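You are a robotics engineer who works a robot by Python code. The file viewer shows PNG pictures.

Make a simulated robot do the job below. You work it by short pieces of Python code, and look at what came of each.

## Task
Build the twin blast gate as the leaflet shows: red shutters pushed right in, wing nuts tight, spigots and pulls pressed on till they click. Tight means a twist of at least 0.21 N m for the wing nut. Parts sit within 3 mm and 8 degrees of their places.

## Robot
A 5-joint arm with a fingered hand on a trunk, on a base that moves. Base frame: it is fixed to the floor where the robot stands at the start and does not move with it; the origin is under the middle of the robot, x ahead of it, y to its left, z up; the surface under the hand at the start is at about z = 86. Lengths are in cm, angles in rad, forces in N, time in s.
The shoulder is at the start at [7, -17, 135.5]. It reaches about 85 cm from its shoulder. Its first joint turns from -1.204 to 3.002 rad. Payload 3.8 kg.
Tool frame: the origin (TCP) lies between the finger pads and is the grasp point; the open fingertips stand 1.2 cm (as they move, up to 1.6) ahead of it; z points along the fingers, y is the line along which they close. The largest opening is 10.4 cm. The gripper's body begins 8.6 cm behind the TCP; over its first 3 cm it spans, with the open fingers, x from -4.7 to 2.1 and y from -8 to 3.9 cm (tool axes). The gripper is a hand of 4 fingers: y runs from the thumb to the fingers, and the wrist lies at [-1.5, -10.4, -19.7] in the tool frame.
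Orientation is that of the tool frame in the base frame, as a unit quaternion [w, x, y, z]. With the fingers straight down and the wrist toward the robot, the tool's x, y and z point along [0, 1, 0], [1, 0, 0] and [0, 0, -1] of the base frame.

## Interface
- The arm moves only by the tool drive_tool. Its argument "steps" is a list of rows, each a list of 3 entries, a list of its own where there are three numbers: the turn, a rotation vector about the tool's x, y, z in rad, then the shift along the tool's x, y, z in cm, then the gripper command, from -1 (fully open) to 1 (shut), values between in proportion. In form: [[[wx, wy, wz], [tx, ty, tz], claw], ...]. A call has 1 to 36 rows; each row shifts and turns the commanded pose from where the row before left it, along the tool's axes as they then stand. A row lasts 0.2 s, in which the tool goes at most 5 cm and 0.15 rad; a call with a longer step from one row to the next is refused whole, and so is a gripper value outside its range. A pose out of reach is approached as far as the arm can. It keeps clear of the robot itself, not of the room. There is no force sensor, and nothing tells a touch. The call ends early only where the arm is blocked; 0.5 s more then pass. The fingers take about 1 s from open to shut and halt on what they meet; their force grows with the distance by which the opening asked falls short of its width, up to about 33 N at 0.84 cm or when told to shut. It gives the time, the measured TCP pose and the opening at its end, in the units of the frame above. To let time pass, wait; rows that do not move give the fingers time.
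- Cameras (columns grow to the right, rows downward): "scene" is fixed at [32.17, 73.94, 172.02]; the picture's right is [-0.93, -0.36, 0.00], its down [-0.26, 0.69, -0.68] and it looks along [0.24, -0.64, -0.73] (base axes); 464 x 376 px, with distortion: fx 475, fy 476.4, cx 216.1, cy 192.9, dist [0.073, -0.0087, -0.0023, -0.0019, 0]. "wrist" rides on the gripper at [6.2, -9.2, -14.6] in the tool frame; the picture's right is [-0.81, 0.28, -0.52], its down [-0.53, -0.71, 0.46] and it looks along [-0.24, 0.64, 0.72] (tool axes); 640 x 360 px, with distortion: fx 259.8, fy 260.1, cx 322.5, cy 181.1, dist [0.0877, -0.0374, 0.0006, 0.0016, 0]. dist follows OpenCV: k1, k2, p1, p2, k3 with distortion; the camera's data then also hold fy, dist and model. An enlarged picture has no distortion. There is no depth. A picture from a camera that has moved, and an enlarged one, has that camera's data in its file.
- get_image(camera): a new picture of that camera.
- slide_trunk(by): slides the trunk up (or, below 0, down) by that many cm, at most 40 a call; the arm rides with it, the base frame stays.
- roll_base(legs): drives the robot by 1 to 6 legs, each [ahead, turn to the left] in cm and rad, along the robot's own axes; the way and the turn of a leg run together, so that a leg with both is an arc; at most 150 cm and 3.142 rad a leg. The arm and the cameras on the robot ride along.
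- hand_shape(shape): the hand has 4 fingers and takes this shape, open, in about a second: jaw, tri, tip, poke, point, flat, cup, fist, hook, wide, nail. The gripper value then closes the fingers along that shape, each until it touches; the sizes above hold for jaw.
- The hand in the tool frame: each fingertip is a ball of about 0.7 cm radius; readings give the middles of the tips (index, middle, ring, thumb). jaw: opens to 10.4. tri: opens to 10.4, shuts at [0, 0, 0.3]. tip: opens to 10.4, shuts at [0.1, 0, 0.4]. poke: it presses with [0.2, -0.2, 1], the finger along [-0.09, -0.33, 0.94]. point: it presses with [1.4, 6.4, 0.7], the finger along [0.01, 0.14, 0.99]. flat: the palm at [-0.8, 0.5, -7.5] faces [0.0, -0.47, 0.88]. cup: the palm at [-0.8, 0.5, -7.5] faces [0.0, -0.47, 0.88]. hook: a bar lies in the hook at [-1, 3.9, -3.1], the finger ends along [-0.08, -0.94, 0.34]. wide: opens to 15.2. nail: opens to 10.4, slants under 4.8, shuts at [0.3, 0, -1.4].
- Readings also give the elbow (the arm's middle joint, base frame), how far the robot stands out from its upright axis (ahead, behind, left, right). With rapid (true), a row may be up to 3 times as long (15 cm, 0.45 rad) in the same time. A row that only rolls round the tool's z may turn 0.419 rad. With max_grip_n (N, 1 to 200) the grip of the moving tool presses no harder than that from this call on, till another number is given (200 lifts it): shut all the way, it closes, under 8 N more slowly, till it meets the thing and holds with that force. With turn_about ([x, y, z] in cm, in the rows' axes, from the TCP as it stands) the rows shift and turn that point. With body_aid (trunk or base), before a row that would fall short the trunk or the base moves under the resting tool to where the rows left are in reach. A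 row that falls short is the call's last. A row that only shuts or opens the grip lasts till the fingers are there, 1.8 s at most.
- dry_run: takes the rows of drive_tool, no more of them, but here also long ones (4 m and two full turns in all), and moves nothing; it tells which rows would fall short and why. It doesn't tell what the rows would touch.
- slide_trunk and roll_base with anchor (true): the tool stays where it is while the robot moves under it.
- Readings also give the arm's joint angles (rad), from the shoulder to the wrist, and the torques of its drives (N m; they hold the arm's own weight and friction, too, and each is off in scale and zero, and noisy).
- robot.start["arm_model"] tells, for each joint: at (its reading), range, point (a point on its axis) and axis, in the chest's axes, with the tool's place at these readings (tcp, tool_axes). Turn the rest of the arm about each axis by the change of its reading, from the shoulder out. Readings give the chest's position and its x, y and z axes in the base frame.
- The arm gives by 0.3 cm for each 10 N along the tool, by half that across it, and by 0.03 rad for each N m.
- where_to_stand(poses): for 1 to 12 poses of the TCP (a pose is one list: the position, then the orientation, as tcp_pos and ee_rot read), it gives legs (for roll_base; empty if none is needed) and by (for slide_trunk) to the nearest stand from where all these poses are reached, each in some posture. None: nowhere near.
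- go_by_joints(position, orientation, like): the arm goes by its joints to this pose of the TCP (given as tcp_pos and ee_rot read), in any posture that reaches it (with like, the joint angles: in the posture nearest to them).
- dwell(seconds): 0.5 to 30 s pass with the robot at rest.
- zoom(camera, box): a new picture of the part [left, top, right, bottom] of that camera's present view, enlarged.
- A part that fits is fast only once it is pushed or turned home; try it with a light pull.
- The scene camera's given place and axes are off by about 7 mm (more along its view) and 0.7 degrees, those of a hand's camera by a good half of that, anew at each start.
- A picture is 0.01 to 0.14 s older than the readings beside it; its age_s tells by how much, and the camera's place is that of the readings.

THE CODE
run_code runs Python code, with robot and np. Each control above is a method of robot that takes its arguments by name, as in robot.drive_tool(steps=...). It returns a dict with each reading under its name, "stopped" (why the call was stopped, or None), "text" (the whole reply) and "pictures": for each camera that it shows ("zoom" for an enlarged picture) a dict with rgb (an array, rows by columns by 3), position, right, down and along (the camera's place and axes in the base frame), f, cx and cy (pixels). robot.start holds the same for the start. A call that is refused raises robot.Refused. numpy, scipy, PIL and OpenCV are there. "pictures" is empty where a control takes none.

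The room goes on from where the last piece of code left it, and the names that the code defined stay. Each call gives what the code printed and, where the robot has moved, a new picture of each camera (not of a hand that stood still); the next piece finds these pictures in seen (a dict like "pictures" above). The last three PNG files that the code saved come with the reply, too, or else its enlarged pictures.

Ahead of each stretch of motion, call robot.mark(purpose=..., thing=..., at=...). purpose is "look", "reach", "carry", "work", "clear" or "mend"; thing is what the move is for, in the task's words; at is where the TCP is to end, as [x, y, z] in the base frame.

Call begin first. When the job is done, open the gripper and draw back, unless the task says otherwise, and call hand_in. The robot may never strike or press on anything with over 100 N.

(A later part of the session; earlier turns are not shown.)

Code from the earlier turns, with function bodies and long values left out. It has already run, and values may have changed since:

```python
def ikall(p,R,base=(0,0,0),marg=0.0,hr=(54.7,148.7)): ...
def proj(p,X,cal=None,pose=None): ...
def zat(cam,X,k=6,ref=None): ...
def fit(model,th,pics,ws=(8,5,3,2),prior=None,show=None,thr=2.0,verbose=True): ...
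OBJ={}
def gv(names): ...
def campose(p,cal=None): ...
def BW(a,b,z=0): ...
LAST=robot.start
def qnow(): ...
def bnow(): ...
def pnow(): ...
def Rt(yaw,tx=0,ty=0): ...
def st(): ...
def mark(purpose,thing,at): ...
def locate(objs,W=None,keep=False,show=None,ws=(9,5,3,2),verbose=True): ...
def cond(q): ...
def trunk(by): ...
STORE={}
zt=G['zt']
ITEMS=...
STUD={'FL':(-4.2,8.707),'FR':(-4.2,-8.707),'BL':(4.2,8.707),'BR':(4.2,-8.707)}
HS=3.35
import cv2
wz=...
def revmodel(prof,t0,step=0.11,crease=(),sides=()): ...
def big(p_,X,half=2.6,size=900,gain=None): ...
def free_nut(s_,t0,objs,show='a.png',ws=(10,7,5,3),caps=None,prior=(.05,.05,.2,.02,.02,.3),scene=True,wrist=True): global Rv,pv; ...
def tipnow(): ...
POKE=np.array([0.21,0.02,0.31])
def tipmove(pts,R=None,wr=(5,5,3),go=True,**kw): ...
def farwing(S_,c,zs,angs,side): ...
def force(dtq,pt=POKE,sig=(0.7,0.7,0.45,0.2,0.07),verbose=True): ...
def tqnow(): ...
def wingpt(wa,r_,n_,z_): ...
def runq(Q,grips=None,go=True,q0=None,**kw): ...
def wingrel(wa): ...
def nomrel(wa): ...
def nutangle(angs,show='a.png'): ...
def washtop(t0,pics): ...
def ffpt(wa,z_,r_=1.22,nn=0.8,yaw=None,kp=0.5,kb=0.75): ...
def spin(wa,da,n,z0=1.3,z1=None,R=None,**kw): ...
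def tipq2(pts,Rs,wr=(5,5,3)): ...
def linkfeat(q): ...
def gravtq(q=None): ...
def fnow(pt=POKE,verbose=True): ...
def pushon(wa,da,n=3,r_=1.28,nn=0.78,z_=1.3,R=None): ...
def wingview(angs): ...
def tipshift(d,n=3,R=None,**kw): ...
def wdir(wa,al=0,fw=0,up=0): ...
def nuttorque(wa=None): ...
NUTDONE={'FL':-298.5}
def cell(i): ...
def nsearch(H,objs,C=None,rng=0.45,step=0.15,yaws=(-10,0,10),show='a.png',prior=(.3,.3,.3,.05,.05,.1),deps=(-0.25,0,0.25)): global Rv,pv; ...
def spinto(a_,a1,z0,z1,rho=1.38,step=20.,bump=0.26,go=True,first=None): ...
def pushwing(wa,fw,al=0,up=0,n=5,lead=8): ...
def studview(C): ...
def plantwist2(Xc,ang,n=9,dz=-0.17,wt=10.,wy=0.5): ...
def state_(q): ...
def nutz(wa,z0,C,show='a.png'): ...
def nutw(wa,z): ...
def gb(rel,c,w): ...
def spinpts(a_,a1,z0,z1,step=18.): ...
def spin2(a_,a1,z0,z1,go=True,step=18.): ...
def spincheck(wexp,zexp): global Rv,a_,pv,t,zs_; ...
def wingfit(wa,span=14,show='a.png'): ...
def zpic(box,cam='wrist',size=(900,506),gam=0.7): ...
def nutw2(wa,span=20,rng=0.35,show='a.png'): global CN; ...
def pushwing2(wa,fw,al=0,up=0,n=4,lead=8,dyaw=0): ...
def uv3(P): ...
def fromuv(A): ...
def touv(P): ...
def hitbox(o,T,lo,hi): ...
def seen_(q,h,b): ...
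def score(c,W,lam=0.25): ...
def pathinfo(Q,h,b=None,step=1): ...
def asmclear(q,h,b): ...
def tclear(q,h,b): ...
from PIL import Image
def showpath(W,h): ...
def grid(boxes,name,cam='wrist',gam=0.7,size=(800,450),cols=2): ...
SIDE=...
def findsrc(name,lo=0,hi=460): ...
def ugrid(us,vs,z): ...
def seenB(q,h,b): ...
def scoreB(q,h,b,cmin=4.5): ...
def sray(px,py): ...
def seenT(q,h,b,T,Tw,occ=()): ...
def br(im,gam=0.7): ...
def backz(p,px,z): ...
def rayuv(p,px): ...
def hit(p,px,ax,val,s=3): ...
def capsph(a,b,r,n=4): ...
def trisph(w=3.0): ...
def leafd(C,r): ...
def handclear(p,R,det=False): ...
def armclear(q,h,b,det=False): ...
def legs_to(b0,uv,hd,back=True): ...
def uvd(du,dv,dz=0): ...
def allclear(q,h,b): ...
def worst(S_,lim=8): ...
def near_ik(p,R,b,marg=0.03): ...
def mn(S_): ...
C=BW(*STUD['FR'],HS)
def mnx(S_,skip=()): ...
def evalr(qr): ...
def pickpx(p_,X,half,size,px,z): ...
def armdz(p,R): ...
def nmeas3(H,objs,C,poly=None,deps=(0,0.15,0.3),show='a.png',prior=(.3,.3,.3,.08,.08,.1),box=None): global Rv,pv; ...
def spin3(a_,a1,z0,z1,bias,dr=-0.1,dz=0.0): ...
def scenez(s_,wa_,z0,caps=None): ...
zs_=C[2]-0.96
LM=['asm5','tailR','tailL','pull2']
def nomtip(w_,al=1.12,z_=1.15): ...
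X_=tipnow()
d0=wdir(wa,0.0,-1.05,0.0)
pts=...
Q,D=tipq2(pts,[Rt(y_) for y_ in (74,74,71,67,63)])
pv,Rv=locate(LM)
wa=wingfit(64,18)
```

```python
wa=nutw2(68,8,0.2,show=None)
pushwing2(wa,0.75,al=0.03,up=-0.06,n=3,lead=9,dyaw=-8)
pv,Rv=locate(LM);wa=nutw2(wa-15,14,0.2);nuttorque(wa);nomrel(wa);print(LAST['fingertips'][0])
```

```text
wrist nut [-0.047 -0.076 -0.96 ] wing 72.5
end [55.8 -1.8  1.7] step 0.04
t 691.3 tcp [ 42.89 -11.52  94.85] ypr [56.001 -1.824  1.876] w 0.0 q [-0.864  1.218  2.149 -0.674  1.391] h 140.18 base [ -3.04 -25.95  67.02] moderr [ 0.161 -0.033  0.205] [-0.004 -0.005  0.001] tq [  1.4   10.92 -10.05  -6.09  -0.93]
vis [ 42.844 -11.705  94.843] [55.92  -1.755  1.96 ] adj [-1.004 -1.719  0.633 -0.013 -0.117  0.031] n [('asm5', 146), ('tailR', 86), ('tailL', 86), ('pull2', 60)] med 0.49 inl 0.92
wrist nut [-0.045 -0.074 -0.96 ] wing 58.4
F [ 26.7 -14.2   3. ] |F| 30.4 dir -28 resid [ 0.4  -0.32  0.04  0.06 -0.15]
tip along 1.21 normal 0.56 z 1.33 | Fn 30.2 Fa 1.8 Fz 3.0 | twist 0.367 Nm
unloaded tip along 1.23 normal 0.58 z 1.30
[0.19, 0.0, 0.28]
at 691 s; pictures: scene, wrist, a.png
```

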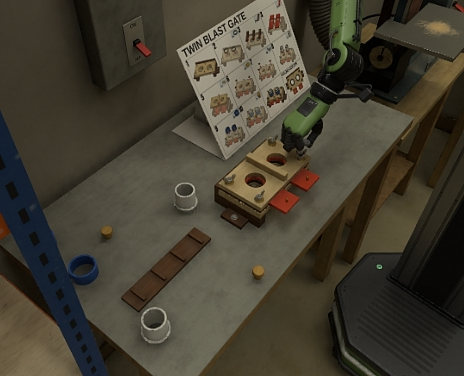

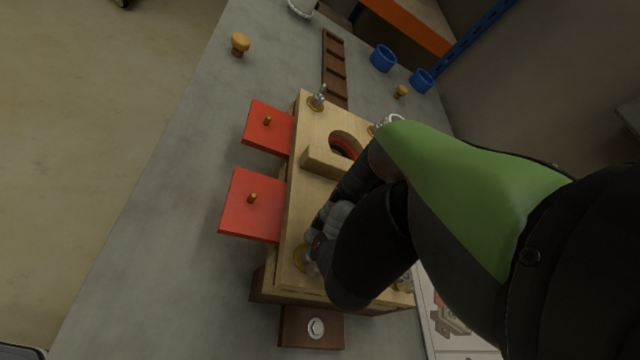

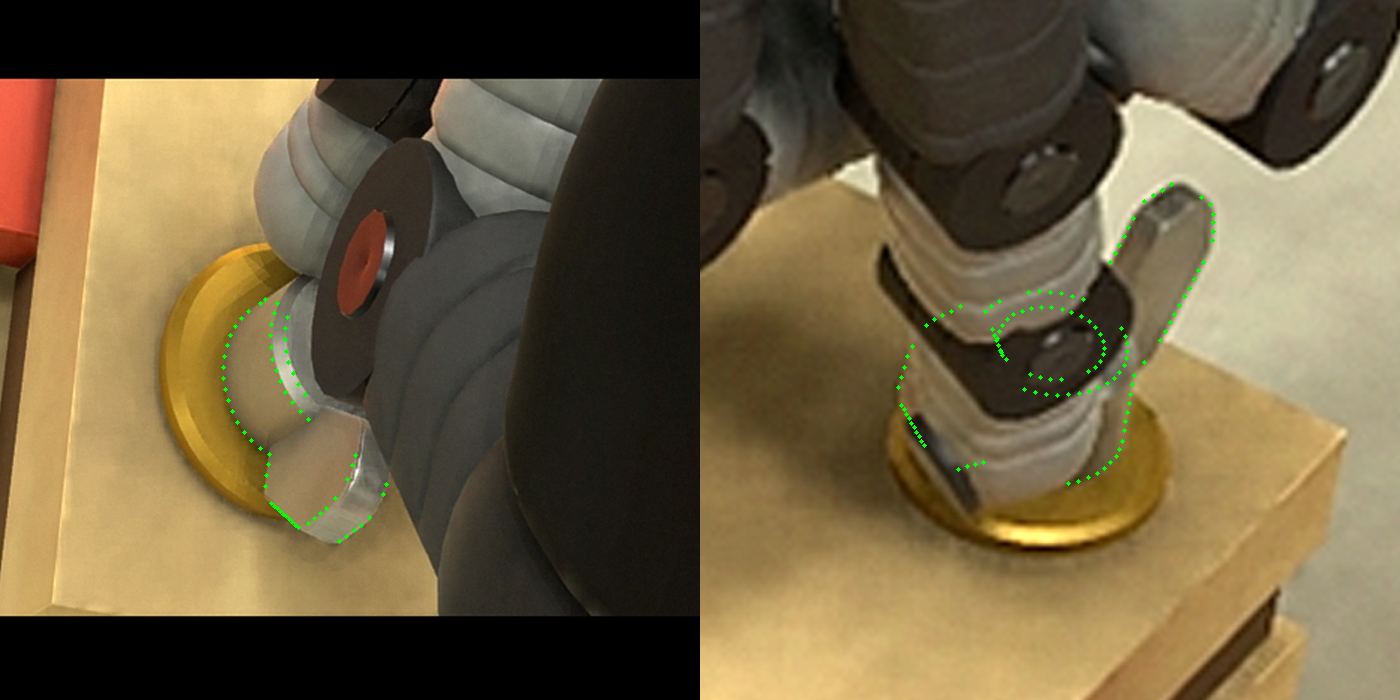

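```python
pushwing2(wa,0.42,al=-0.03,up=-0.05,n=2,lead=6,dyaw=-4)
pv,Rv=locate(LM);wa=nutw2(wa-7,12,0.2);nuttorque(wa);nomrel(wa);print(LAST['fingertips'][0])
```

```text
end [51.9 -1.7  2.2] step 0.03
t 692.0 tcp [ 43.08 -11.8   94.8 ] ypr [52.16  -1.833  1.719] w 0.0 q [-0.848  1.185  2.161 -0.735  1.407] h 140.18 base [ -3.27  -25.87   67.002] moderr [ 0.352 -0.171  0.176] [-0.004 -0.004  0.001] tq [  0.71  11.94 -11.38  -7.18  -1.02]
vis [ 42.968 -11.832  94.92 ] [52.17  -1.918  1.726] adj [-0.71  -1.672 -0.178 -0.053 -0.158 -0.071] n [('asm5', 143), ('tailR', 86), ('tailL', 86), ('pull2', 60)] med 0.57 inl 0.85
wrist nut [-0.039 -0.075 -0.96 ] wing 51.3
F [ 30.2 -18.8   6.7] |F| 36.2 dir -32 resid [ 0.32 -0.31  0.03  0.04 -0.1 ]
tip along 1.07 normal 0.58 z 1.40 | Fn 35.3 Fa 4.2 Fz 6.7 | twist 0.383 Nm
unloaded tip along 1.14 normal 0.56 z 1.38
[0.24, -0.05, 0.29]
at 692 s; pictures: scene, wrist, a.png
```

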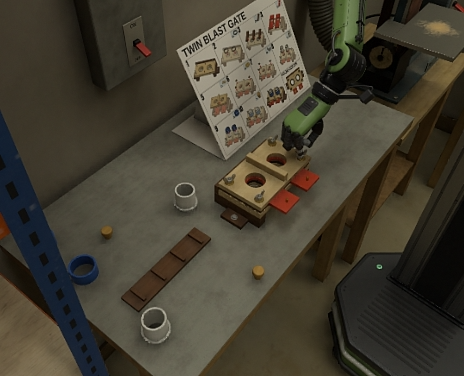

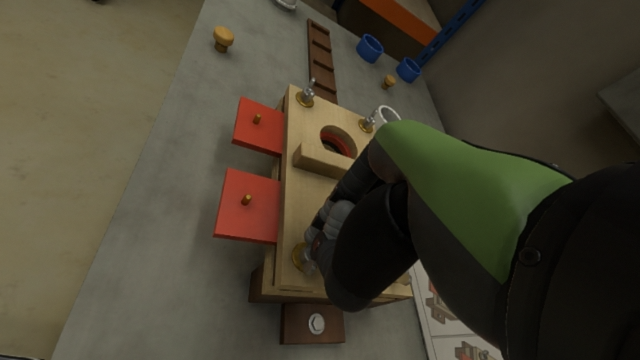

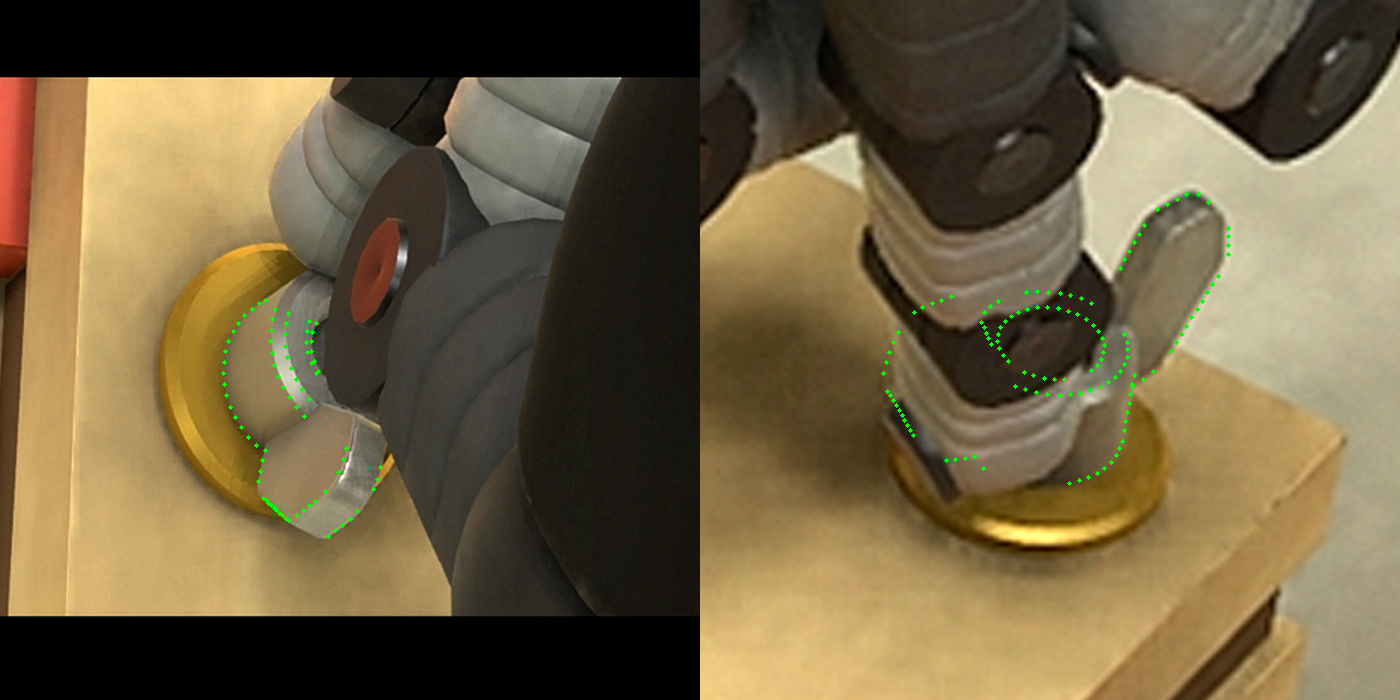

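```python
mark('clear','fourth wing nut',pnow()+[-0.5,0.3,4.0])
X_=tipnow();d0=wdir(wa+6,0.0,-2.55,0.2)
tipmove([X_+d0*s for s in (0.25,0.5,0.75,0.92,1)],R=Rv);st()
trunk(3.5);st()
pv,Rv=locate(LM,verbose=False);tn=free_nut('FR',np.r_[C[:2],zs_,0,0,np.radians(wa)],LM);NUTDONE['FR']=np.degrees(tn[5])
CFL=BW(*STUD['FL'],HS)
e_=np.array([np.cos(np.radians(65)),np.sin(np.radians(65)),0]);XFL=CFL+[0,0,-0.96+1.15]+1.15*e_+1.0*np.cross([0,0,1],e_)
for hd_ in (67,70,73,76,80,84):
    b_=np.r_[bnow()[:2],np.radians(hd_)]
    print(hd_,[(yw,[(q.round(2).tolist(),round(h,1),np.round(cond(q),1).tolist()) for q,h in ikall(XFL-Rt(yw)@POKE,Rt(yw),b_,marg=0.04,hr=(100,148.3))]) for yw in (55,62)])
```

```text
dev [0.   1.94 1.25 0.33] step 0.04
t 693.5 tcp [ 42.42 -11.12  94.44] ypr [51.18  -3.827  0.862] w 0.0 q [-0.77   1.021  2.187 -0.812  1.23 ] h 140.17 base [ -2.45  -26.41   66.953] moderr [-0.076  0.184  0.064] [-0.001  0.001 -0.001] tq [0.61 8.79 3.85 0.23 0.32]
t 694.5 tcp [ 42.59 -11.15  98.02] ypr [51.286 -3.937  0.897] w 0.0 q [-0.77   1.025  2.185 -0.808  1.234] h 143.81 base [ -2.45  -26.45   66.978] moderr [ 0.017  0.119 -0.026] [-0.001  0.    -0.001] tq [0.2  8.14 3.87 0.19 0.29]
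fit [ 42.569 -12.874  93.226   0.009  -0.      0.92 ] n 620 med 0.31 inl 0.87
nut off [ 0.008 -0.04  -0.972] tilt [ 0.5 -0. ] wing 52.7
67 [(55, [([-1.09, 2.44, 1.99, -0.61, 2.62], np.float64(132.1), [0.1, 4.1])]), (62, [([-0.98, 2.35, 2.01, -0.51, 2.42], np.float64(129.6), [0.3, 3.8])])]
70 [(55, [([-1.09, 2.34, 1.99, -0.64, 2.56], np.float64(133.1), [0.0, 4.3])]), (62, [([-1.0, 2.24, 2.0, -0.54, 2.36], np.float64(131.2), [0.3, 3.9])])]
73 [(55, [([-1.09, 2.22, 1.99, -0.65, 2.49], np.float64(134.1), [0.0, 4.5])]), (62, [([-1.01, 2.13, 1.99, -0.56, 2.29], np.float64(132.7), [0.3, 4.1])])]
76 [(55, [([-1.09, 2.11, 1.98, -0.67, 2.42], np.float64(135.1), [0.1, 4.7])]), (62, [([-1.01, 2.01, 1.98, -0.57, 2.21], np.float64(134.2), [0.3, 4.3])])]
80 [(55, [([-1.07, 1.94, 1.97, -0.67, 2.31], np.float64(136.6), [0.2, 5.0])]), (62, [([-1.0, 1.85, 1.95, -0.57, 2.11], np.float64(136.2), [0.4, 4.5])])]
84 [(55, [([-1.05, 1.77, 1.94, -0.67, 2.2], np.float64(138.2), [0.4, 5.4])]), (62, [([-0.99, 1.68, 1.91, -0.57, 1.99], np.float64(138.4), [0.6, 4.8])])]
at 695 s; pictures: scene, wrist, a.png
```

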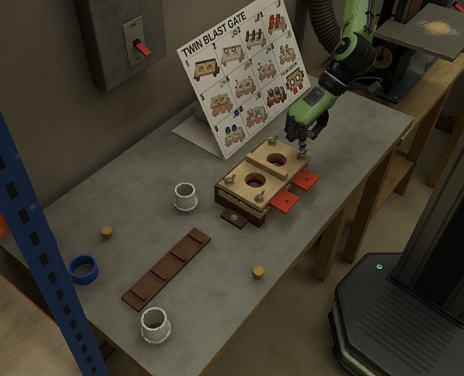

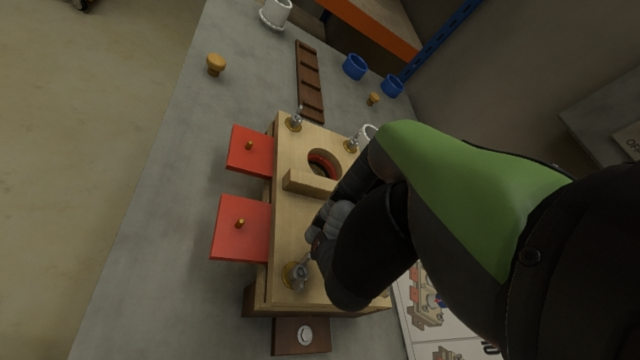

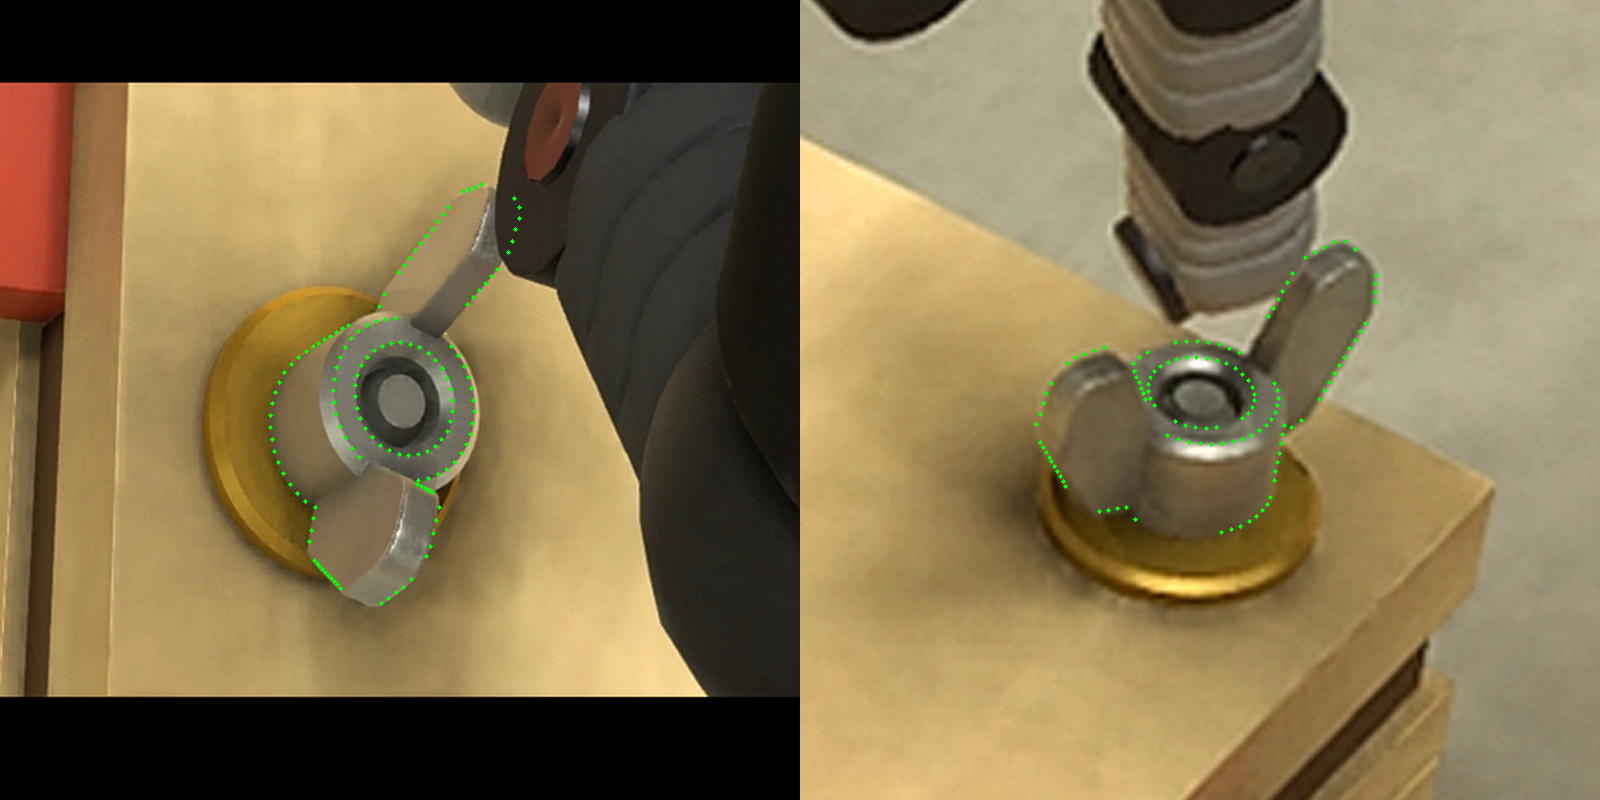

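```python
for n in ['spigmodel','sleevemodel','pullmodel','qcost','revmodel','refit','joint']:
    s=findsrc(n,0,445);print(s[0] if s else None, s[1] if s else '')
print([k for k in OBJ]);print({k:OBJ[k][1] for k in ('spigB','spigF','pull2')});print({k:gv(OBJ[k][1]) for k in ('spigB','spigF','pull2')});print(ITEMS)
```

```text
85 def spigmodel(th,o,k):
    x,y,z0,ro,ri,ht,rf,zf0,zf1,rb=th;c=lambda z:np.array([x,y,z0+z]);b=0.04
    return cat([arc(c(ht-b),ro,o,'far',24,80),circ(c(ht),ri,32),sil(c(0),ro,zf1+1.5,ht-0.2,o,10),arc(c(zf0+b),rf,o,'near',24,75),arc(c(zf1),ro,o,'near',16,60),arc(c(b),rb,o,'near',10,35)])
85 def sleevemodel(th,o,k):
    x,y,z0,ro,ri,ht=th;c=lambda z:np.array([x,y,z0+z]);b=0.05
    return cat([arc(c(ht-b),ro,o,'far',24,80),arc(c(ht-b),ri,o,'near',24,80),sil(c(0),ro,0.2,ht-0.2,o,10),arc(c(b),ro,o,'near',24,80)])
85 def pullmodel(th,o,k):
    x,y,z0,rh,ht,zh,rs=th;c=lambda z:np.array([x,y,z0+z]);b=0.1
    return cat([arc(c(ht-b),rh-0.04,o,'far',24,80),arc(c(zh+b),rh-0.04,o,'near',24,80),arc(c(0.03),rs,o,'near',12,60)])
52 def qcost(q,h):
    m=margin(q);s,c=cond(q)
    return 6*max(0,0.2-m)/0.2+max(0,s-0.8)*2+max(0,c-4)*0.4+max(0,112-h)*0.15+max(0,h-137)*0.5
274 def revmodel(prof,t0,step=0.11,crease=(),sides=()):
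    memo={};pr0=np.array(prof(t0),float)
    def m(th,o,k):
        key=tuple(np.round(o,0))
        if key not in memo: memo[key]=revsel(pr0,R6(t0).T@(o-t0[:3]),step,crease)
        I,ph=memo[key];pr=np.array(prof(th),float);R=R6(th);c=np.array(th[:3])
        P=np.c_[pr[I,0]*np.cos(ph),pr[I,0]*np.sin(ph),pr[I,1]];T=np.c_[-np.sin(ph),np.cos(ph),0*ph]
        L=[(P@R.T+c,T@R.T)]
        for i in sides:
            r_,z0=pr[i];z1=pr[i+1][1];L.append(sil(c,r_,z0+0.12*(z1-z0),z1-0.12*(z1-z0),o,max(3,int(abs(pr0[i+1,1]-pr0[i,1])/step)),Rm=R))
        return cat(L)
    return m
210 def refit(name,pics,prior,ws=(12,8,5,3,2),show=None):
    m,nms=OBJ[name];out=fit(m,gv(nms),pics,ws=ws,prior=prior,show=show);return out[0] if isinstance(out,tuple) else out
87 def joint(model,H0,objs,W=None,k=2.2,off=(0,0,0),ws=(7,4,3,2),hp=(.15,.15,.15,.03,.03,.03),show='a.png',scene=True,thr=2.0,smask=True,verbose=True):
    """hand pose and in-hand pose together. model(th6,o,k)"""
    W=W or wpic();pv,Rv=locate(objs,W,verbose=False);obs=locate.obs;cal=gv(['cw%d'%i for i in range(6)])
    sn=['st%s_%d'%(W['stop'],i) for i in range(6)];s0=np.r_[[GP[n][1] for n in sn],hp]
    X=pv+Rv@H0[0];pics=[wz(W,X+Rv@off,k)]+([zat('scene',X,6)] if scene else [])
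    if scene and smask: pics[1]['mask']=scenemask(pics[1],W)
    def unpack(v):
        p=W['tcp']+v[3:6];R=Rot.from_rotvec(v[:3]).as_matrix()@W['Rtool'];H=(H0[0]+v[6:9],Rot.from_rotvec(v[9:12]).as_matrix()@H0[1])
        return th6(p+R@H[0],R@H[1]),H
    ps=campose(pics[1]) if scene else None
    def hpts(v):
        t,_=unpack(v);pw=posefrom(pics[0],np.r_[cal,v[:6]]);return [(model(t,po[0],i),po) for i,po in enumerate([pw,ps][:len(pics)])]
    v=np.r_[gv(sn),np.zeros(6)]
    for w in ws:
        for n,x in zip(sn,v): G[n]=x
        E=[edges(p,*m,w,thr) for p,(m,po) in zip(pics,hpts(v))]
        def res(v):
            a=[np.sum((proj(ob['p'],ob['P'],pose=posefrom(ob['p'],np.r_[cal,v[:6]]))-ob['E'])*ob['nn'],1)[ob['ok']] for ob in obs]
            b=[np.sum((proj(p,m[0],pose=po)-e[0])*e[1],1)[e[2]]*(1 if i==0 else 1.8) for i,(p,(m,po),e) in enumerate(zip(pics,hpts(v),E))]
            return a,b
        sg=max(0.6,w/4)
        def rr(v):
            a,b=res(v);r=np.concatenate(a+b)/sg;return np.r_[0.5*np.sign(r)*np.sqrt(np.log1p(r*r)),v/s0]
        s=least_squares(rr,v,x_scale=s0,max_nfev=20);v=s.x
    for n,x in zip(sn,v): G[n]=x
    t,H=unpack(v);pv,Rv=vpose(W);a,b=res(v)
    if verbose:
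        print('hand',pv,ypr(Rv),'adj',v[:6]*[1e3,1e3,1e3,1,1,1],'| hold',H[0],'moved',v[6:9],np.degrees(v[9:]))
        print('  fit',[(ob['name'],len(r),round(float(np.median(np.abs(r))),2)) for ob,r in zip(obs,a) if len(r)],[(len(r),round(float(np.median(np.abs(r))),2)) for r in b if len(r)])
    if show: overlay(show,pics,[m[0][e[2]] for (m,po),e in zip(hpts(v),E)])
    joint.W=W;joint.pics=pics
    return pv,Rv,t,H
['base', 'ringR', 'ringL', 'stripR', 'stripF', 'stripL', 'shutA', 'shutB', 'ringR2', 'ringL2', 'base2', 'board', 'pull2', 'spigF', 'spigB', 'asm3', 'shutR', 'shutL', 'cover', 'asm4', 'tailR', 'tailL', 'w1', 'w2', 'w3', 'w4', 'asm5', 'sFL', 'sFR', 'sBL', 'sBR', 'nut2', 'nut3', 'nut1']
{'spigB': ['spigBx', 'spigBy', 'zt', 'sp_ro', 'sp_ri', 'sp_ht', 'sp_rf', 'sp_z0', 'sp_z1', 'sp_rb'], 'spigF': ['spigFx', 'spigFy', 'zt', 'sp_ro', 'sp_ri', 'sp_ht', 'sp_rf', 'sp_z0', 'sp_z1', 'sp_rb'], 'pull2': ['pull2x', 'pull2y', 'zt', 'p_rh', 'p_ht', 'p_zh', 'p_rs']}
{'spigB': array([65.295,  5.51 , 85.881,  2.376,  1.946,  5.416,  2.821,  0.98 ,  1.398,  2.354]), 'spigF': array([57.637, 37.353, 85.881,  2.376,  1.946,  5.416,  2.821,  0.98 ,  1.398,  2.354]), 'pull2': array([43.168, 18.484, 85.881,  1.263,  2.471,  1.4  ,  0.813])}
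{'spigB': ((65.3, 5.5), 2.9, 5.45), 'spigF': ((57.64, 37.35), 2.9, 5.45), 'slv1': ((77.6, 30.7), 3, 3.4), 'slv2': ((87, 27), 3, 3.4), 'pull1': ((77.5, 20.8), 1.3, 2.5), 'pull2': ((43.17, 18.48), 1.3, 2.5)}
at 695 s; pictures: none, as the robot has not moved
```

```python
for n in ['revsel','washprof','sil','masked','visible','overlay','handmask','wzfit','mpts','th6','R6','washinfo','force']:
    s=findsrc(n,0,445);print(s[0] if s else None, s[1] if s else '')
Image.fromarray(cv2.resize(br(SIDE['spig']['rgb'],0.9),None,fx=2.5,fy=2.5,interpolation=cv2.INTER_CUBIC)).save('a.png')
```

```text
224 def revsel(pr,ol,step=0.11,crease=(),maxn=90):
    """pr: closed profile, anticlockwise in (r,z); ol camera in part frame -> (vertex, phi) on the visible outline, and side lines"""
    pr=np.array(pr,float);d=np.roll(pr,-1,0)-pr;N=np.c_[d[:,1],-d[:,0]];N/=np.linalg.norm(N,axis=1)[:,None]+1e-12;I=[];PH=[]
    for i,(r_,z_) in enumerate(pr):
        if r_<0.02 or d[i-1,0]*d[i,1]-d[i-1,1]*d[i,0]<=0: continue
        ph=np.linspace(0,2*np.pi,min(maxn,int(2*np.pi*r_/step)+6),endpoint=False);e=np.c_[np.cos(ph),np.sin(ph)];P=np.c_[r_*e,z_+0*ph];V=ol-P;V/=np.linalg.norm(V,axis=1)[:,None]
        vr=(V[:,:2]*e).sum(1);f0=N[i-1,0]*vr+N[i-1,1]*V[:,2];f1=N[i,0]*vr+N[i,1]*V[:,2]
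        ok=(f0*f1<0)|((i in crease)&(f0>0.1)&(f1>0.1))
        L=np.r_[np.linspace(0.03,0.5,16),np.linspace(0.55,7,70)];X=P[:,None]+V[:,None]*L[None,:,None]
        ok&=~inpoly(pr,np.linalg.norm(X[...,:2],axis=2),X[...,2]).any(1)
        I+=[i]*ok.sum();PH+=list(ph[ok])
    return np.array(I,int),np.array(PH)
224 def washprof(th):
    ro,tk,c,ri,ci=th[6:11] if len(th)>6 else WD
    return [(ri+ci,0),(ro-c,0),(ro,c),(ro,tk-c),(ro-c,tk),(ri+ci,tk),(ri,tk-ci),(ri,ci)]
14 def sil(c,r,z0,z1,o,n=10,Rm=None):
    Rm=np.eye(3) if Rm is None else Rm
    c=np.array(c,float);d=Rm.T@(o-c);D=np.hypot(d[0],d[1]);a=np.arctan2(d[1],d[0]);b=np.arccos(r/D);out=[]
    for s in(1,-1):
        e=np.array([r*np.cos(a+s*b),r*np.sin(a+s*b),0])
        out.append(seg(c+Rm@(e+[0,0,z0]),c+Rm@(e+[0,0,z1]),n))
    return cat(out)
216 def masked(model,t0,caps,extra=None):
    memo={}
    def m(th,o,k):
        P,T=model(th,o,k);key=tuple(np.round(o,1))
        if key not in memo: memo[key]=visible(model(t0,o,k)[0],o,caps)&(True if extra is None else extra(model(t0,o,k)[0],o))
        return P[memo[key]],T[memo[key]]
    return m
216 def visible(P,o,caps):
    ok=np.ones(len(P),bool);D=P-o;L=np.linalg.norm(D,axis=1);D=D/L[:,None]
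    for a,b,r in caps:
        for s in np.linspace(0,1,7):
            c=a+(b-a)*s;al=D@(c-o);d=np.linalg.norm((c-o)[None]-D*al[:,None],axis=1);ok&=~((d<r)&(al<L+0.35))
    return ok
14 def overlay(name,pics,Ps=None,s=None,g=0.7,cols=2):
    ims=[]
    for k,p in enumerate(pics):
        H,W=p['rgb'].shape[:2];sc=s or ((1200 if len(pics)==1 else 800)/W)
        im=cv2.resize(br(p['rgb'],g),None,fx=sc,fy=sc,interpolation=cv2.INTER_CUBIC)
        if Ps is not None and Ps[k] is not None:
            for u,v in proj(p,Ps[k]):
                if abs(u)<5000 and abs(v)<5000: cv2.circle(im,(int(((u+.5)*sc-.5)*16),int(((v+.5)*sc-.5)*16)),20,(0,255,0),-1,cv2.LINE_AA,4)
        ims.append(im)
    cols=min(cols,len(ims));Wm=max(i.shape[1] for i in ims);rows=[]
    for a in range(0,len(ims),cols):
        grp=ims[a:a+cols];Hm=max(i.shape[0] for i in grp)
        row=np.hstack([np.pad(i,((0,Hm-i.shape[0]),(0,Wm-i.shape[1]),(0,0))) for i in grp])
        rows.append(np.pad(row,((0,0),(0,cols*Wm-row.shape[1]),(0,0))))
    save(name,np.vstack(rows))
39 def handmask(p,W):
    H,Wd=p['rgb'].shape[:2];m=Image.new('L',(Wd,H),255);d=ImageDraw.Draw(m);o=campose(W)[0]
    P=[]
    for a,b in zip(PALM,PALM[1:]+PALM[:1]):
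        for t in np.linspace(0,1,4,endpoint=False):
            o_,r_=ray(W,a[0]+t*(b[0]-a[0]),a[1]+t*(b[1]-a[1]));P.append(o_+10*r_)
    d.polygon([tuple(x) for x in proj(p,np.array(P))],fill=0)
    pv,Rv=vpose(W);ft=np.array(W['ft'])
    for i,base in enumerate([(1,4,-5),(-1,4.5,-5),(-3,4,-5),(0,-4,-5)]):
        if ft[i][2]<-3: continue
        tip=ft[i]+[0,0,0.35];mid=np.array([tip[0],tip[1]+np.sign(base[1])*np.clip(0.25*(6-abs(tip[1])),0,2),tip[2]-2.0])
        for a,b,r0,r1 in((tip,mid,0.85,1.05),(mid,np.array(base,float),1.05,1.4)):
            for t in np.linspace(0,1,8):
                d.polygon([tuple(x) for x in proj(p,ballpts(p,pv+Rv@(a+t*(b-a)),r0+t*(r1-r0)+(0.1 if i==3 else 0),12)[:-1])],fill=0)
    return np.array(m.filter(__import__('PIL.ImageFilter',fromlist=['x']).MinFilter(7)))>0
39 def wzfit(W,P,kmax=5):
    """zoom that frames the visible ones of the points P"""
    o,R=campose(W);P=P[((P-o)@R[:,2])>0.35*np.linalg.norm(P-o,axis=1)]
    if len(P)<8: return None
    if 'mask' not in W: W['mask']=handmask(W,W)
    uv=proj(W,P);ok=(uv[:,0]>4)&(uv[:,0]<636)&(uv[:,1]>4)&(uv[:,1]<356);uv=uv[ok]
    uv=uv[W['mask'][uv[:,1].astype(int),uv[:,0].astype(int)]]
    if len(uv)<10: return None
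    lo,hi=uv.min(0)-6,uv.max(0)+6;k=float(np.clip(min(640/(hi[0]-lo[0]),360/(hi[1]-lo[1])),1.5,kmax));c=(lo+hi)/2
    o,d=ray(W,*c);return wz(W,o+20*d,k)
16 def mpts(p,names):
    return np.vstack([OBJ[n][0](gv(OBJ[n][1]),campose(p)[0],0)[0] for n in names])
81 def th6(c,Rm):
    z=Rm[:,2];ax=np.cross([0,0,1],z);s=np.linalg.norm(ax);rv=ax/(s+1e-12)*np.arcsin(s);M=Rot.from_rotvec(rv).as_matrix().T@Rm
    return np.r_[c,rv[:2],np.arctan2(M[1,0],M[0,0])]
81 def R6(t): return Rot.from_rotvec([t[3],t[4],0]).as_matrix()@Rz(t[5] if len(t)>5 else 0)
208 def washinfo(t,C=None):
    R=R6(t);ft=np.array(LAST['fingertips']);T=((ft[[0,3]]@Rv.T+pv)-t[:3])@R@Rz(np.radians(ypr(Rv)[0]-90)-t[5])
    print('tilt',np.degrees(Rz(G['ba']).T[:2,:2]@t[3:5]).round(1),'tips rel',T.round(2).tolist(),'' if C is None else ('off',(Rz(G['ba']).T@(t[:3]-C)).round(3)))
315 def force(dtq,pt=POKE,sig=(0.7,0.7,0.45,0.2,0.07),verbose=True):
    """force (N) that the hand puts on the world at tool point pt, from the change in drive torques"""
    p,R,pts,axs=fk(qnow(),hnow(),bnow(),True);X=p+R@pt;J=np.cross(axs,X-pts)/100;Wt_=1/np.array(sig)
    F=np.linalg.lstsq(J*Wt_[:,None],dtq*Wt_,rcond=None)[0]
    if verbose: print('F',F.round(1),'|F| %.1f dir %.0f'%(np.linalg.norm(F),np.degrees(np.arctan2(F[1],F[0]))),'resid',(dtq-J@F).round(2))
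    return F
at 695 s; pictures: a.png
```

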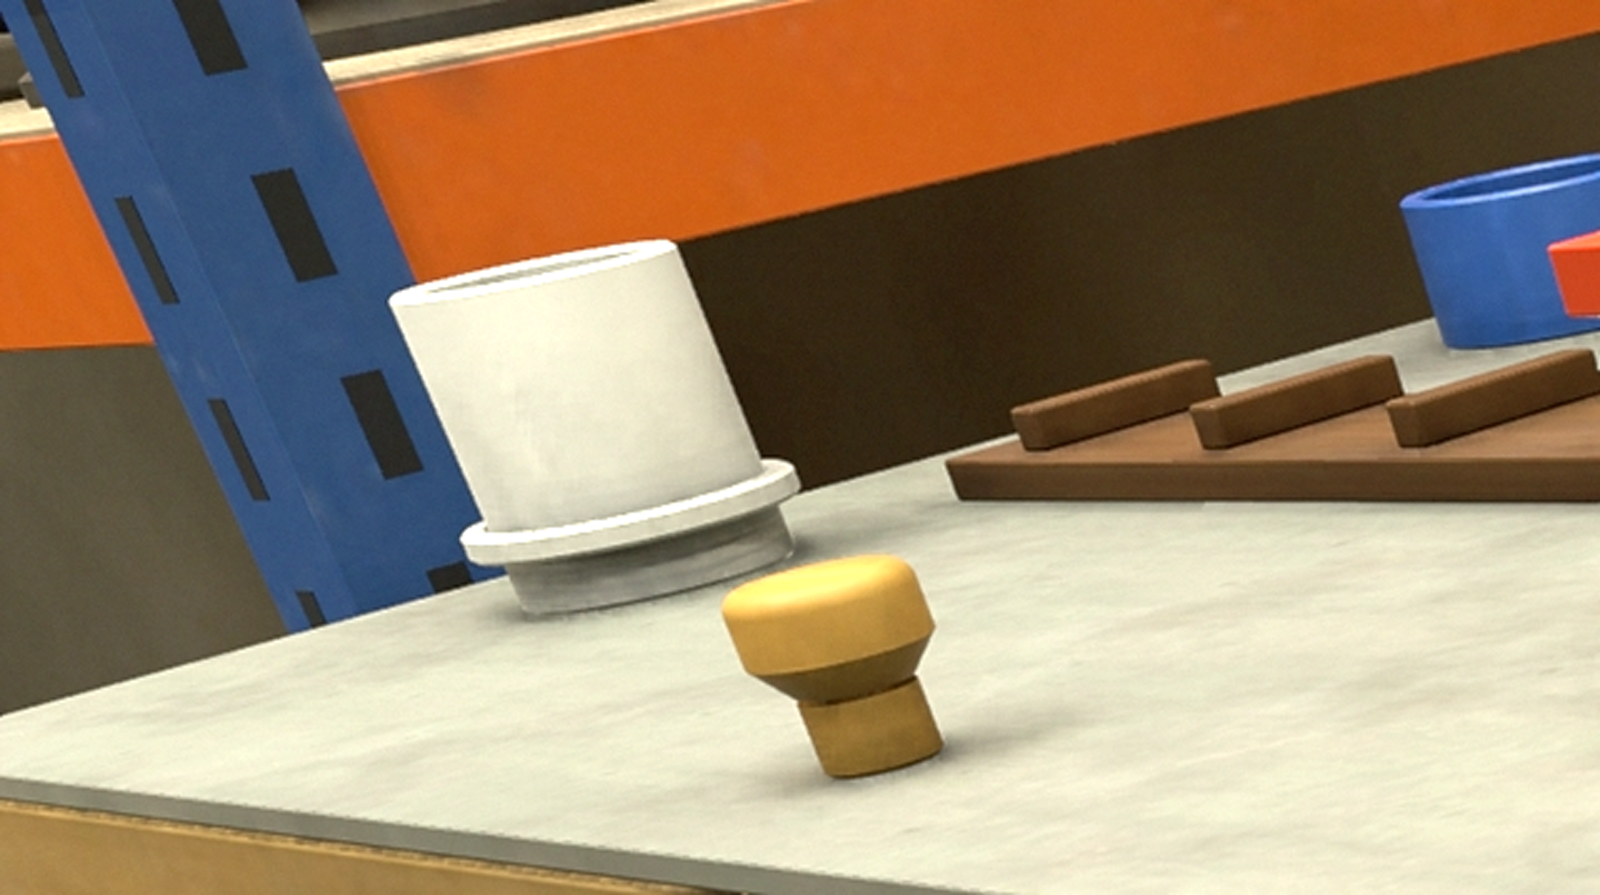

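```python
SPD=[2.376,1.946,5.416,2.821,0.98,1.398,2.376,0.05];PLD=[1.263,2.471,1.5,0.813,1.0,0.22];SLD=[2.85,2.42,3.2,0.06]
def spigprof(th):
    ro,ri,ht,rf,z0,z1,rb,c=th[6:14] if len(th)>6 else SPD
    return [(ri+c,0),(rb-c,0),(rb,c),(rb,z0),(rf-c,z0),(rf,z0+c),(rf,z1-c),(rf-c,z1),(ro,z1),(ro,ht-c),(ro-c,ht),(ri+c,ht),(ri,ht-c),(ri,c)]
def pullprof(th):
    rh,ht,zh,rs,zs,c=th[6:12] if len(th)>6 else PLD
    return [(0.32,0),(rs-0.05,0),(rs,0.05),(rs,zs-0.04),(rs-0.04,zs),(rh,zh),(rh,ht-c),(rh-0.076*c,ht-0.617*c),(rh-0.293*c,ht-0.293*c),(rh-0.617*c,ht-0.076*c),(rh-c,ht),(0,ht),(0,0.9),(0.32,0.9)]
def slvprof(th):
    ro,ri,ht,c=th[6:10] if len(th)>6 else SLD
    return [(ri+c,0),(ro-c,0),(ro,c),(ro,ht-c),(ro-c,ht),(ri+c,ht),(ri,ht-c),(ri,c)]
def spig6(t,step=0.14): return revmodel(spigprof,t,step,crease=(10,11),sides=(2,8))
def pull6(t,step=0.08): return revmodel(pullprof,t,step,sides=(2,5))
def slv6(t,step=0.14): return revmodel(slvprof,t,step,crease=(4,5),sides=(2,))
ps_=SIDE['spig'];ps_['cam']='wrist'
def drawm(p_,m,t,X,half,size=800):
    im,M=big(p_,X,half,size);P,_=m(t,campose(p_)[0],0)
    for u_,v_ in proj(p_,P)@M[:,:2].T+M[:,2]: cv2.circle(im,(int(u_),int(v_)),2,(0,255,0) ,-1)
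    return im
ims=[]
for nm,mk,xy,D0,pr,px,zz,half in [('spig',spig6,(57.637,37.353),SPD,[.005,.005,.05,.03,.05,.05,.05,.03],(532/2.5,272/2.5),5.416,4.2),('pull',pull6,(43.168,18.484),PLD,[.005,.05,.1,.05,.1,.1],(815/2.5,587/2.5),2.47,2.2)]:
    X=np.r_[xy,zt];o_,R_=campose(ps_);d=R_@np.array([(px[0]-ps_['cx'])/ps_['f'],(px[1]-ps_['cy'])/ps_['f'],1]);d/=np.linalg.norm(d);T_=X+[0,0,zz];X=o_+d*((T_-o_)@d)-[0,0,zz];print(nm,X-np.r_[xy,zt])
    t_=np.r_[X,0,0,0,D0]
    for ws_ in ((6,4,3),(3,2,2)): t_=fit(mk(t_),t_,[ps_],ws=ws_,prior=[.1,.1,.1,.004,.004,1e-4]+pr,verbose=False)
    print(t_[6:].round(3));ims.append(drawm(ps_,mk(t_),t_,t_[:3]+[0,0,zz/2],half))
    if nm=='pull': PLD=list(t_[6:])
Image.fromarray(np.hstack(ims)).save('a.png')
```

```text
spig [-0.063  0.057  0.008]
[2.377 1.946 5.512 2.852 1.084 1.516 2.351 0.074]
pull [-0.069  0.058 -0.041]
[1.246 2.6   1.665 0.79  1.011 0.323]
at 695 s; pictures: a.png
```

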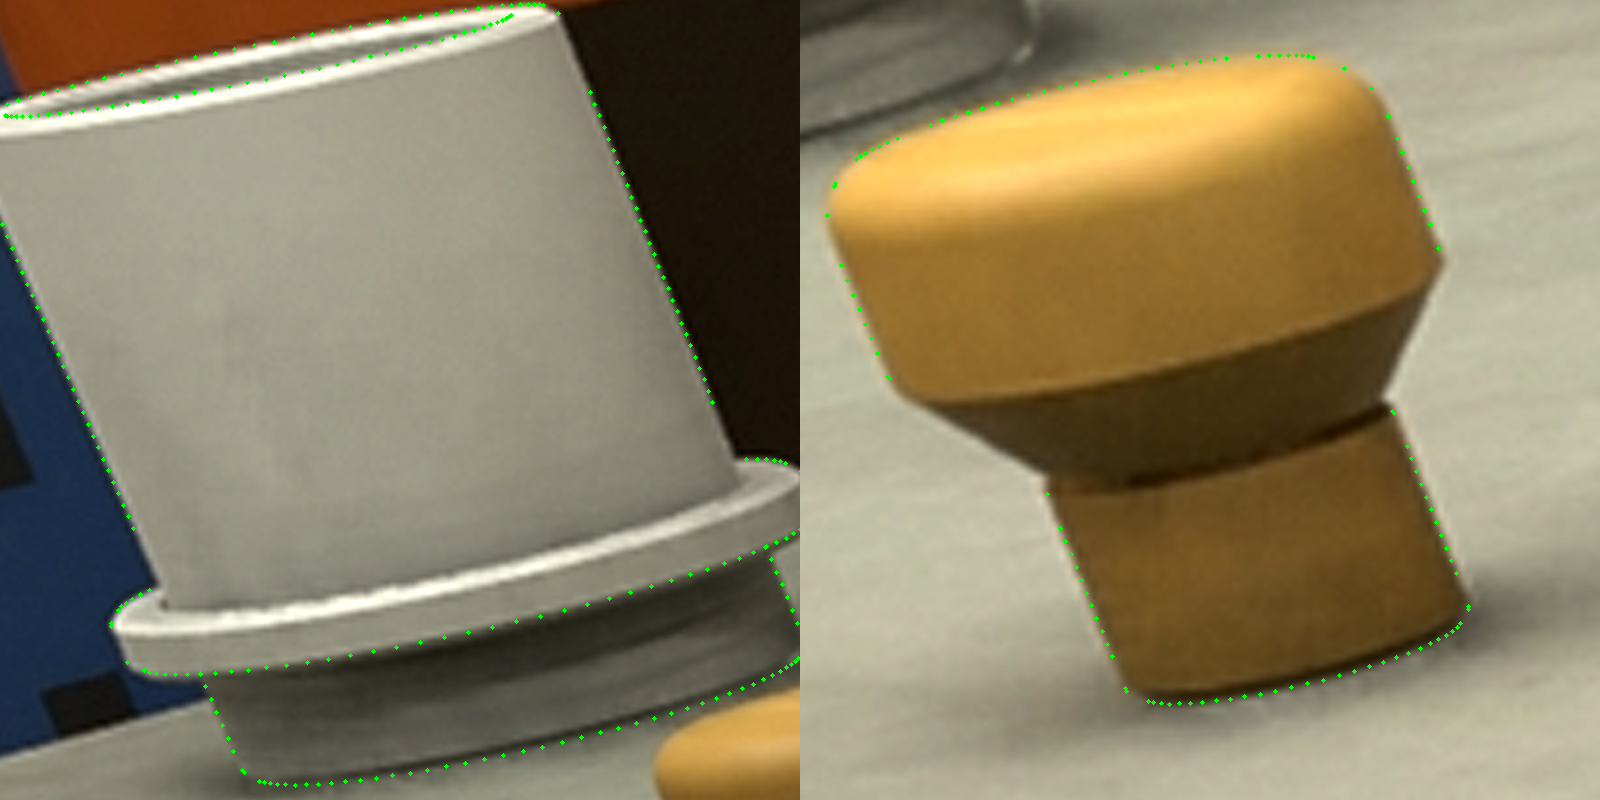

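```python
pv,Rv=locate(['asm5','tailR','tailL','board'],verbose=False);W=locate.W
PT={}
def fitpart(mk,t_,pics,pr,wss=((6,4,3),(3,2,2))):
    for ws_ in wss: t_=fit(mk(t_),t_,pics,ws=ws_,prior=pr,verbose=ws_==wss[-1])
    return t_
ims=[]
t_=np.r_[65.295,5.51,zt,0,0,0,2.376,1.946,5.45,2.84,1.03,1.46,2.36,0.07];S_=zat('scene',t_[:3]+[0,0,2.7],6)
t_=fitpart(spig6,t_,[S_],[.05,.05,1e-3,1e-4,1e-4,1e-4,.01,.02,.05,.02,.05,.05,.01,.02]);ims.append(drawm(S_,spig6(t_),t_,t_[:3]+[0,0,2.7],4.5,530))
t_=np.r_[57.637,37.353,zt,0,0,0,t_[6:]];S_=zat('scene',t_[:3]+[0,0,2.7],6)
t_=fitpart(spig6,t_,[S_],[.05,.05,1e-3,1e-4,1e-4,1e-4,.01,.02,.05,.02,.05,.05,.01,.02]);ims.append(drawm(S_,spig6(t_),t_,t_[:3]+[0,0,2.7],4.5,530));SPD=list(t_[6:])
t_=np.r_[43.168,18.484,zt,0,0,0,PLD];pics=[wz(W,t_[:3]+[0,0,1.3],6),zat('scene',t_[:3]+[0,0,1.3],6)]
t_=fitpart(pull6,t_,pics,[.1,.1,1e-3,1e-4,1e-4,1e-4,.03,.06,.06,.03,.05,.05]);ims+=[drawm(p_,pull6(t_),t_,t_[:3]+[0,0,1.3],2.4,530) for p_ in pics];PLD=list(t_[6:]);PT['pull2']=t_[:6]
g1=lambda k:STORE[k][0]
t_=np.r_[77.5,20.8,zt,0,0,0];pics=[g1(k) for k in ('pull1c','pull1e','pull1g','pull1h','pull1j','pull1S')]
t_=fitpart(pull6,t_,pics,[.5,.5,1e-3,1e-4,1e-4,1e-4],((14,9,6),(4,3,2)));PT['pull1']=t_;ims+=[drawm(p_,pull6(t_),t_,t_[:3]+[0,0,1.3],2.4,530) for p_ in pics[-2:]]
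Image.fromarray(np.vstack([np.hstack(ims[:3]),np.hstack(ims[3:])])).save('a.png')
ims=[]
t_=np.r_[77.6,30.7,zt,0,0,0,SLD];pics=[g1(k) for k in ('slv1d','slv1e','slv1g','slv1h','slv1j','slv1S')]
t_=fitpart(slv6,t_,pics,[.5,.5,1e-3,1e-4,1e-4,1e-4,.1,.1,.3,.03],((14,9,6),(4,3,2)));PT['slv1']=t_[:6];SLD=list(t_[6:]);ims+=[drawm(p_,slv6(t_),t_,t_[:3]+[0,0,1.6],4.2,530) for p_ in (pics[2],pics[4],pics[5])]
pj=g1('slv2j');X=backz(pj,((1278-1000)*640/500,(598-500)*640/500),zt+SLD[2]);print(X)
t_=np.r_[X[:2],zt,0,0,0];pics=[g1(k) for k in ('slv2d','slv2e','slv2g','slv2h','slv2j')]
t_=fitpart(slv6,t_,pics,[.5,.5,1e-3,1e-4,1e-4,1e-4],((14,9,6),(4,3,2)));PT['slv2']=t_[:6];ims+=[drawm(p_,slv6(t_),t_,t_[:3]+[0,0,1.6],4.2,530) for p_ in (pics[1],pics[3],pics[4])]
Image.fromarray(np.vstack([np.hstack(ims[:3]),np.hstack(ims[3:])])).save('b.png')
PT['spigB']=np.r_[65.295,5.51,zt,0,0,0];PT['spigF']=np.r_[57.637,37.353,zt,0,0,0]
print({k:touv(v[:3])[0,:2].round(1) for k,v in PT.items()},np.round(SPD,3),np.round(PLD,3),np.round(SLD,3))
```

```text
fit [65.318  5.458 85.881 -0.     0.     0.     2.359  1.953  5.354  2.831  1.006  1.421  2.352 -0.006] n 398 med 0.14 inl 0.96
fit [57.638 37.356 85.881  0.    -0.    -0.     2.362  1.953  5.354  2.831  1.006  1.421  2.35  -0.006] n 69 med 0.18 inl 0.88
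fit [43.166 18.474 85.879  0.     0.     0.     1.246  2.531  1.533  0.805  1.011  0.309] n 277 med 0.16 inl 0.95
Traceback (most recent call last):
  File "code528", line 14, in <module>
    t_=np.r_[77.5,20.8,zt,0,0,0];pics=[g1(k) for k in ('pull1c','pull1e','pull1g','pull1h','pull1j','pull1S')]
                                       ~~^^^
  File "code528", line 13, in <lambda>
    g1=lambda k:STORE[k][0]
                ~~~~~~~~^^^
KeyError: 0
at 695 s; pictures: 3322_zoom.png, 3323_zoom.png, 3325_zoom.png
```

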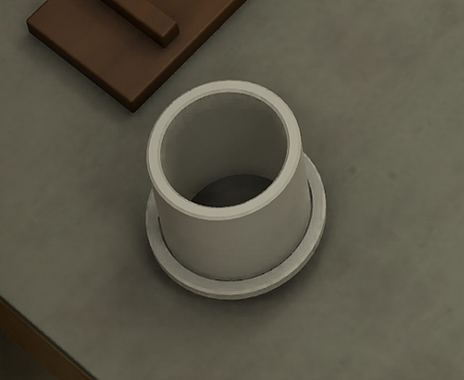

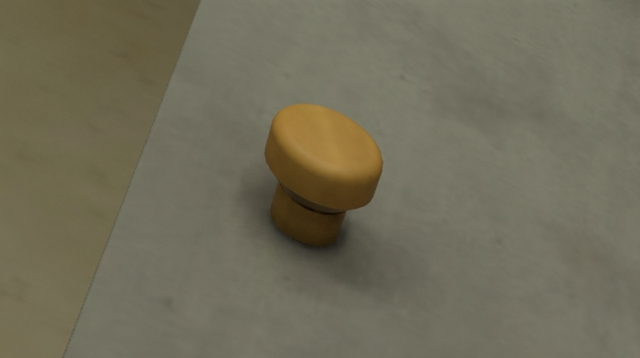

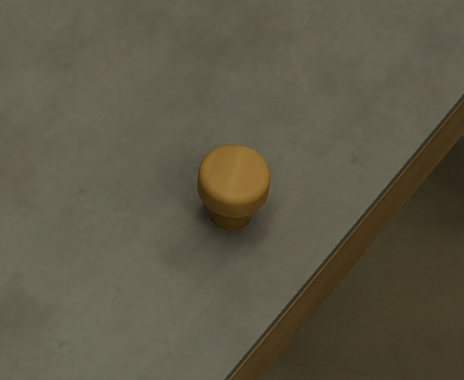

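```python
g1=lambda k:STORE[k] if isinstance(STORE[k],dict) else STORE[k][0]
def spig6(t,step=0.14): return revmodel(spigprof,t,step,crease=(),sides=(2,8))
def slv6(t,step=0.14): return revmodel(slvprof,t,step,crease=(),sides=(2,))
ims=[];D_=[]
for xy in ((65.295,5.51),(57.637,37.353)):
    t_=np.r_[xy,zt,0,0,0,2.37,1.946,5.44,2.84,1.02,1.44,2.355,0.07];pics=[zat('scene',t_[:3]+[0,0,2.7],6)]
    t_=fitpart(spig6,t_,pics,[.05,.05,1e-3,1e-4,1e-4,1e-4,.02,.02,.05,.02,.05,.05,.01,.0001],((4,3),(3,2,2)));ims.append(drawm(pics[0],spig6(t_),t_,t_[:3]+[0,0,2.7],4.5,530));D_.append(t_[6:])
SPD=list(np.mean(D_,0))
t_=np.r_[77.5,20.8,zt,0,0,0];pics=[g1(k) for k in ('pull1c','pull1e','pull1g','pull1h','pull1j','pull1S')]
t_=fitpart(pull6,t_,pics,[.5,.5,1e-3,1e-4,1e-4,1e-4],((14,9,6),(4,3,2)));PT['pull1']=t_;ims+=[drawm(p_,pull6(t_),t_,t_[:3]+[0,0,1.3],2.4,530) for p_ in pics[-4:]]
Image.fromarray(np.vstack([np.hstack(ims[:3]),np.hstack(ims[3:])])).save('a.png')
ims=[]
t_=np.r_[77.6,30.7,zt,0,0,0,SLD];pics=[g1(k) for k in ('slv1d','slv1e','slv1g','slv1h','slv1j','slv1S')]
t_=fitpart(slv6,t_,pics,[.5,.5,1e-3,1e-4,1e-4,1e-4,.1,.1,.3,.0001],((14,9,6),(4,3,2)));PT['slv1']=t_[:6];SLD=list(t_[6:]);ims+=[drawm(p_,slv6(t_),t_,t_[:3]+[0,0,1.6],4.2,530) for p_ in (pics[2],pics[4],pics[5])]
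pj=g1('slv2j');X=backz(pj,((1278-1000)*640/500,(598-500)*640/500),zt+SLD[2]);print(X)
t_=np.r_[X[:2],zt,0,0,0];pics=[g1(k) for k in ('slv2d','slv2e','slv2g','slv2h','slv2j')]
t_=fitpart(slv6,t_,pics,[.5,.5,1e-3,1e-4,1e-4,1e-4],((14,9,6),(4,3,2)));PT['slv2']=t_[:6];ims+=[drawm(p_,slv6(t_),t_,t_[:3]+[0,0,1.6],4.2,530) for p_ in (pics[1],pics[3],pics[4])]
Image.fromarray(np.vstack([np.hstack(ims[:3]),np.hstack(ims[3:])])).save('b.png')
PT['spigB']=np.r_[65.295,5.51,zt,0,0,0];PT['spigF']=np.r_[57.637,37.353,zt,0,0,0]
print({k:touv(v[:3])[0,:2].round(1) for k,v in PT.items()},np.round(SPD,3),np.round(PLD,3),np.round(SLD,3))
```

```text
fit [65.291  5.508 85.881  0.    -0.     0.     2.355  1.954  5.498  2.835  1.003  1.532  2.356  0.07 ] n 248 med 0.15 inl 0.95
fit [57.648 37.338 85.881  0.    -0.     0.     2.364  1.943  5.451  2.84   0.991  1.503  2.359  0.07 ] n 244 med 0.13 inl 0.95
fit [77.919 20.403 85.886  0.     0.     0.   ] n 770 med 0.55 inl 0.76
fit [77.539 30.676 85.882 -0.     0.     0.     2.834  2.436  2.993  0.06 ] n 1067 med 0.42 inl 0.79
[89.674 27.374 88.874]
fit [89.774 27.611 85.884  0.     0.    -0.   ] n 799 med 0.54 inl 0.74
{'pull2': array([32.7,  3.6]), 'pull1': array([45.3, 36.1]), 'slv1': array([54.9, 32.6]), 'slv2': array([55.8, 45.1]), 'spigB': array([27.2, 28.7]), 'spigF': array([55.1, 11.6])} [2.359 1.949 5.475 2.838 0.997 1.517 2.358 0.07 ] [1.246 2.531 1.533 0.805 1.011 0.309] [2.834 2.436 2.993 0.06 ]
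at 695 s; pictures: a.png, b.png
```

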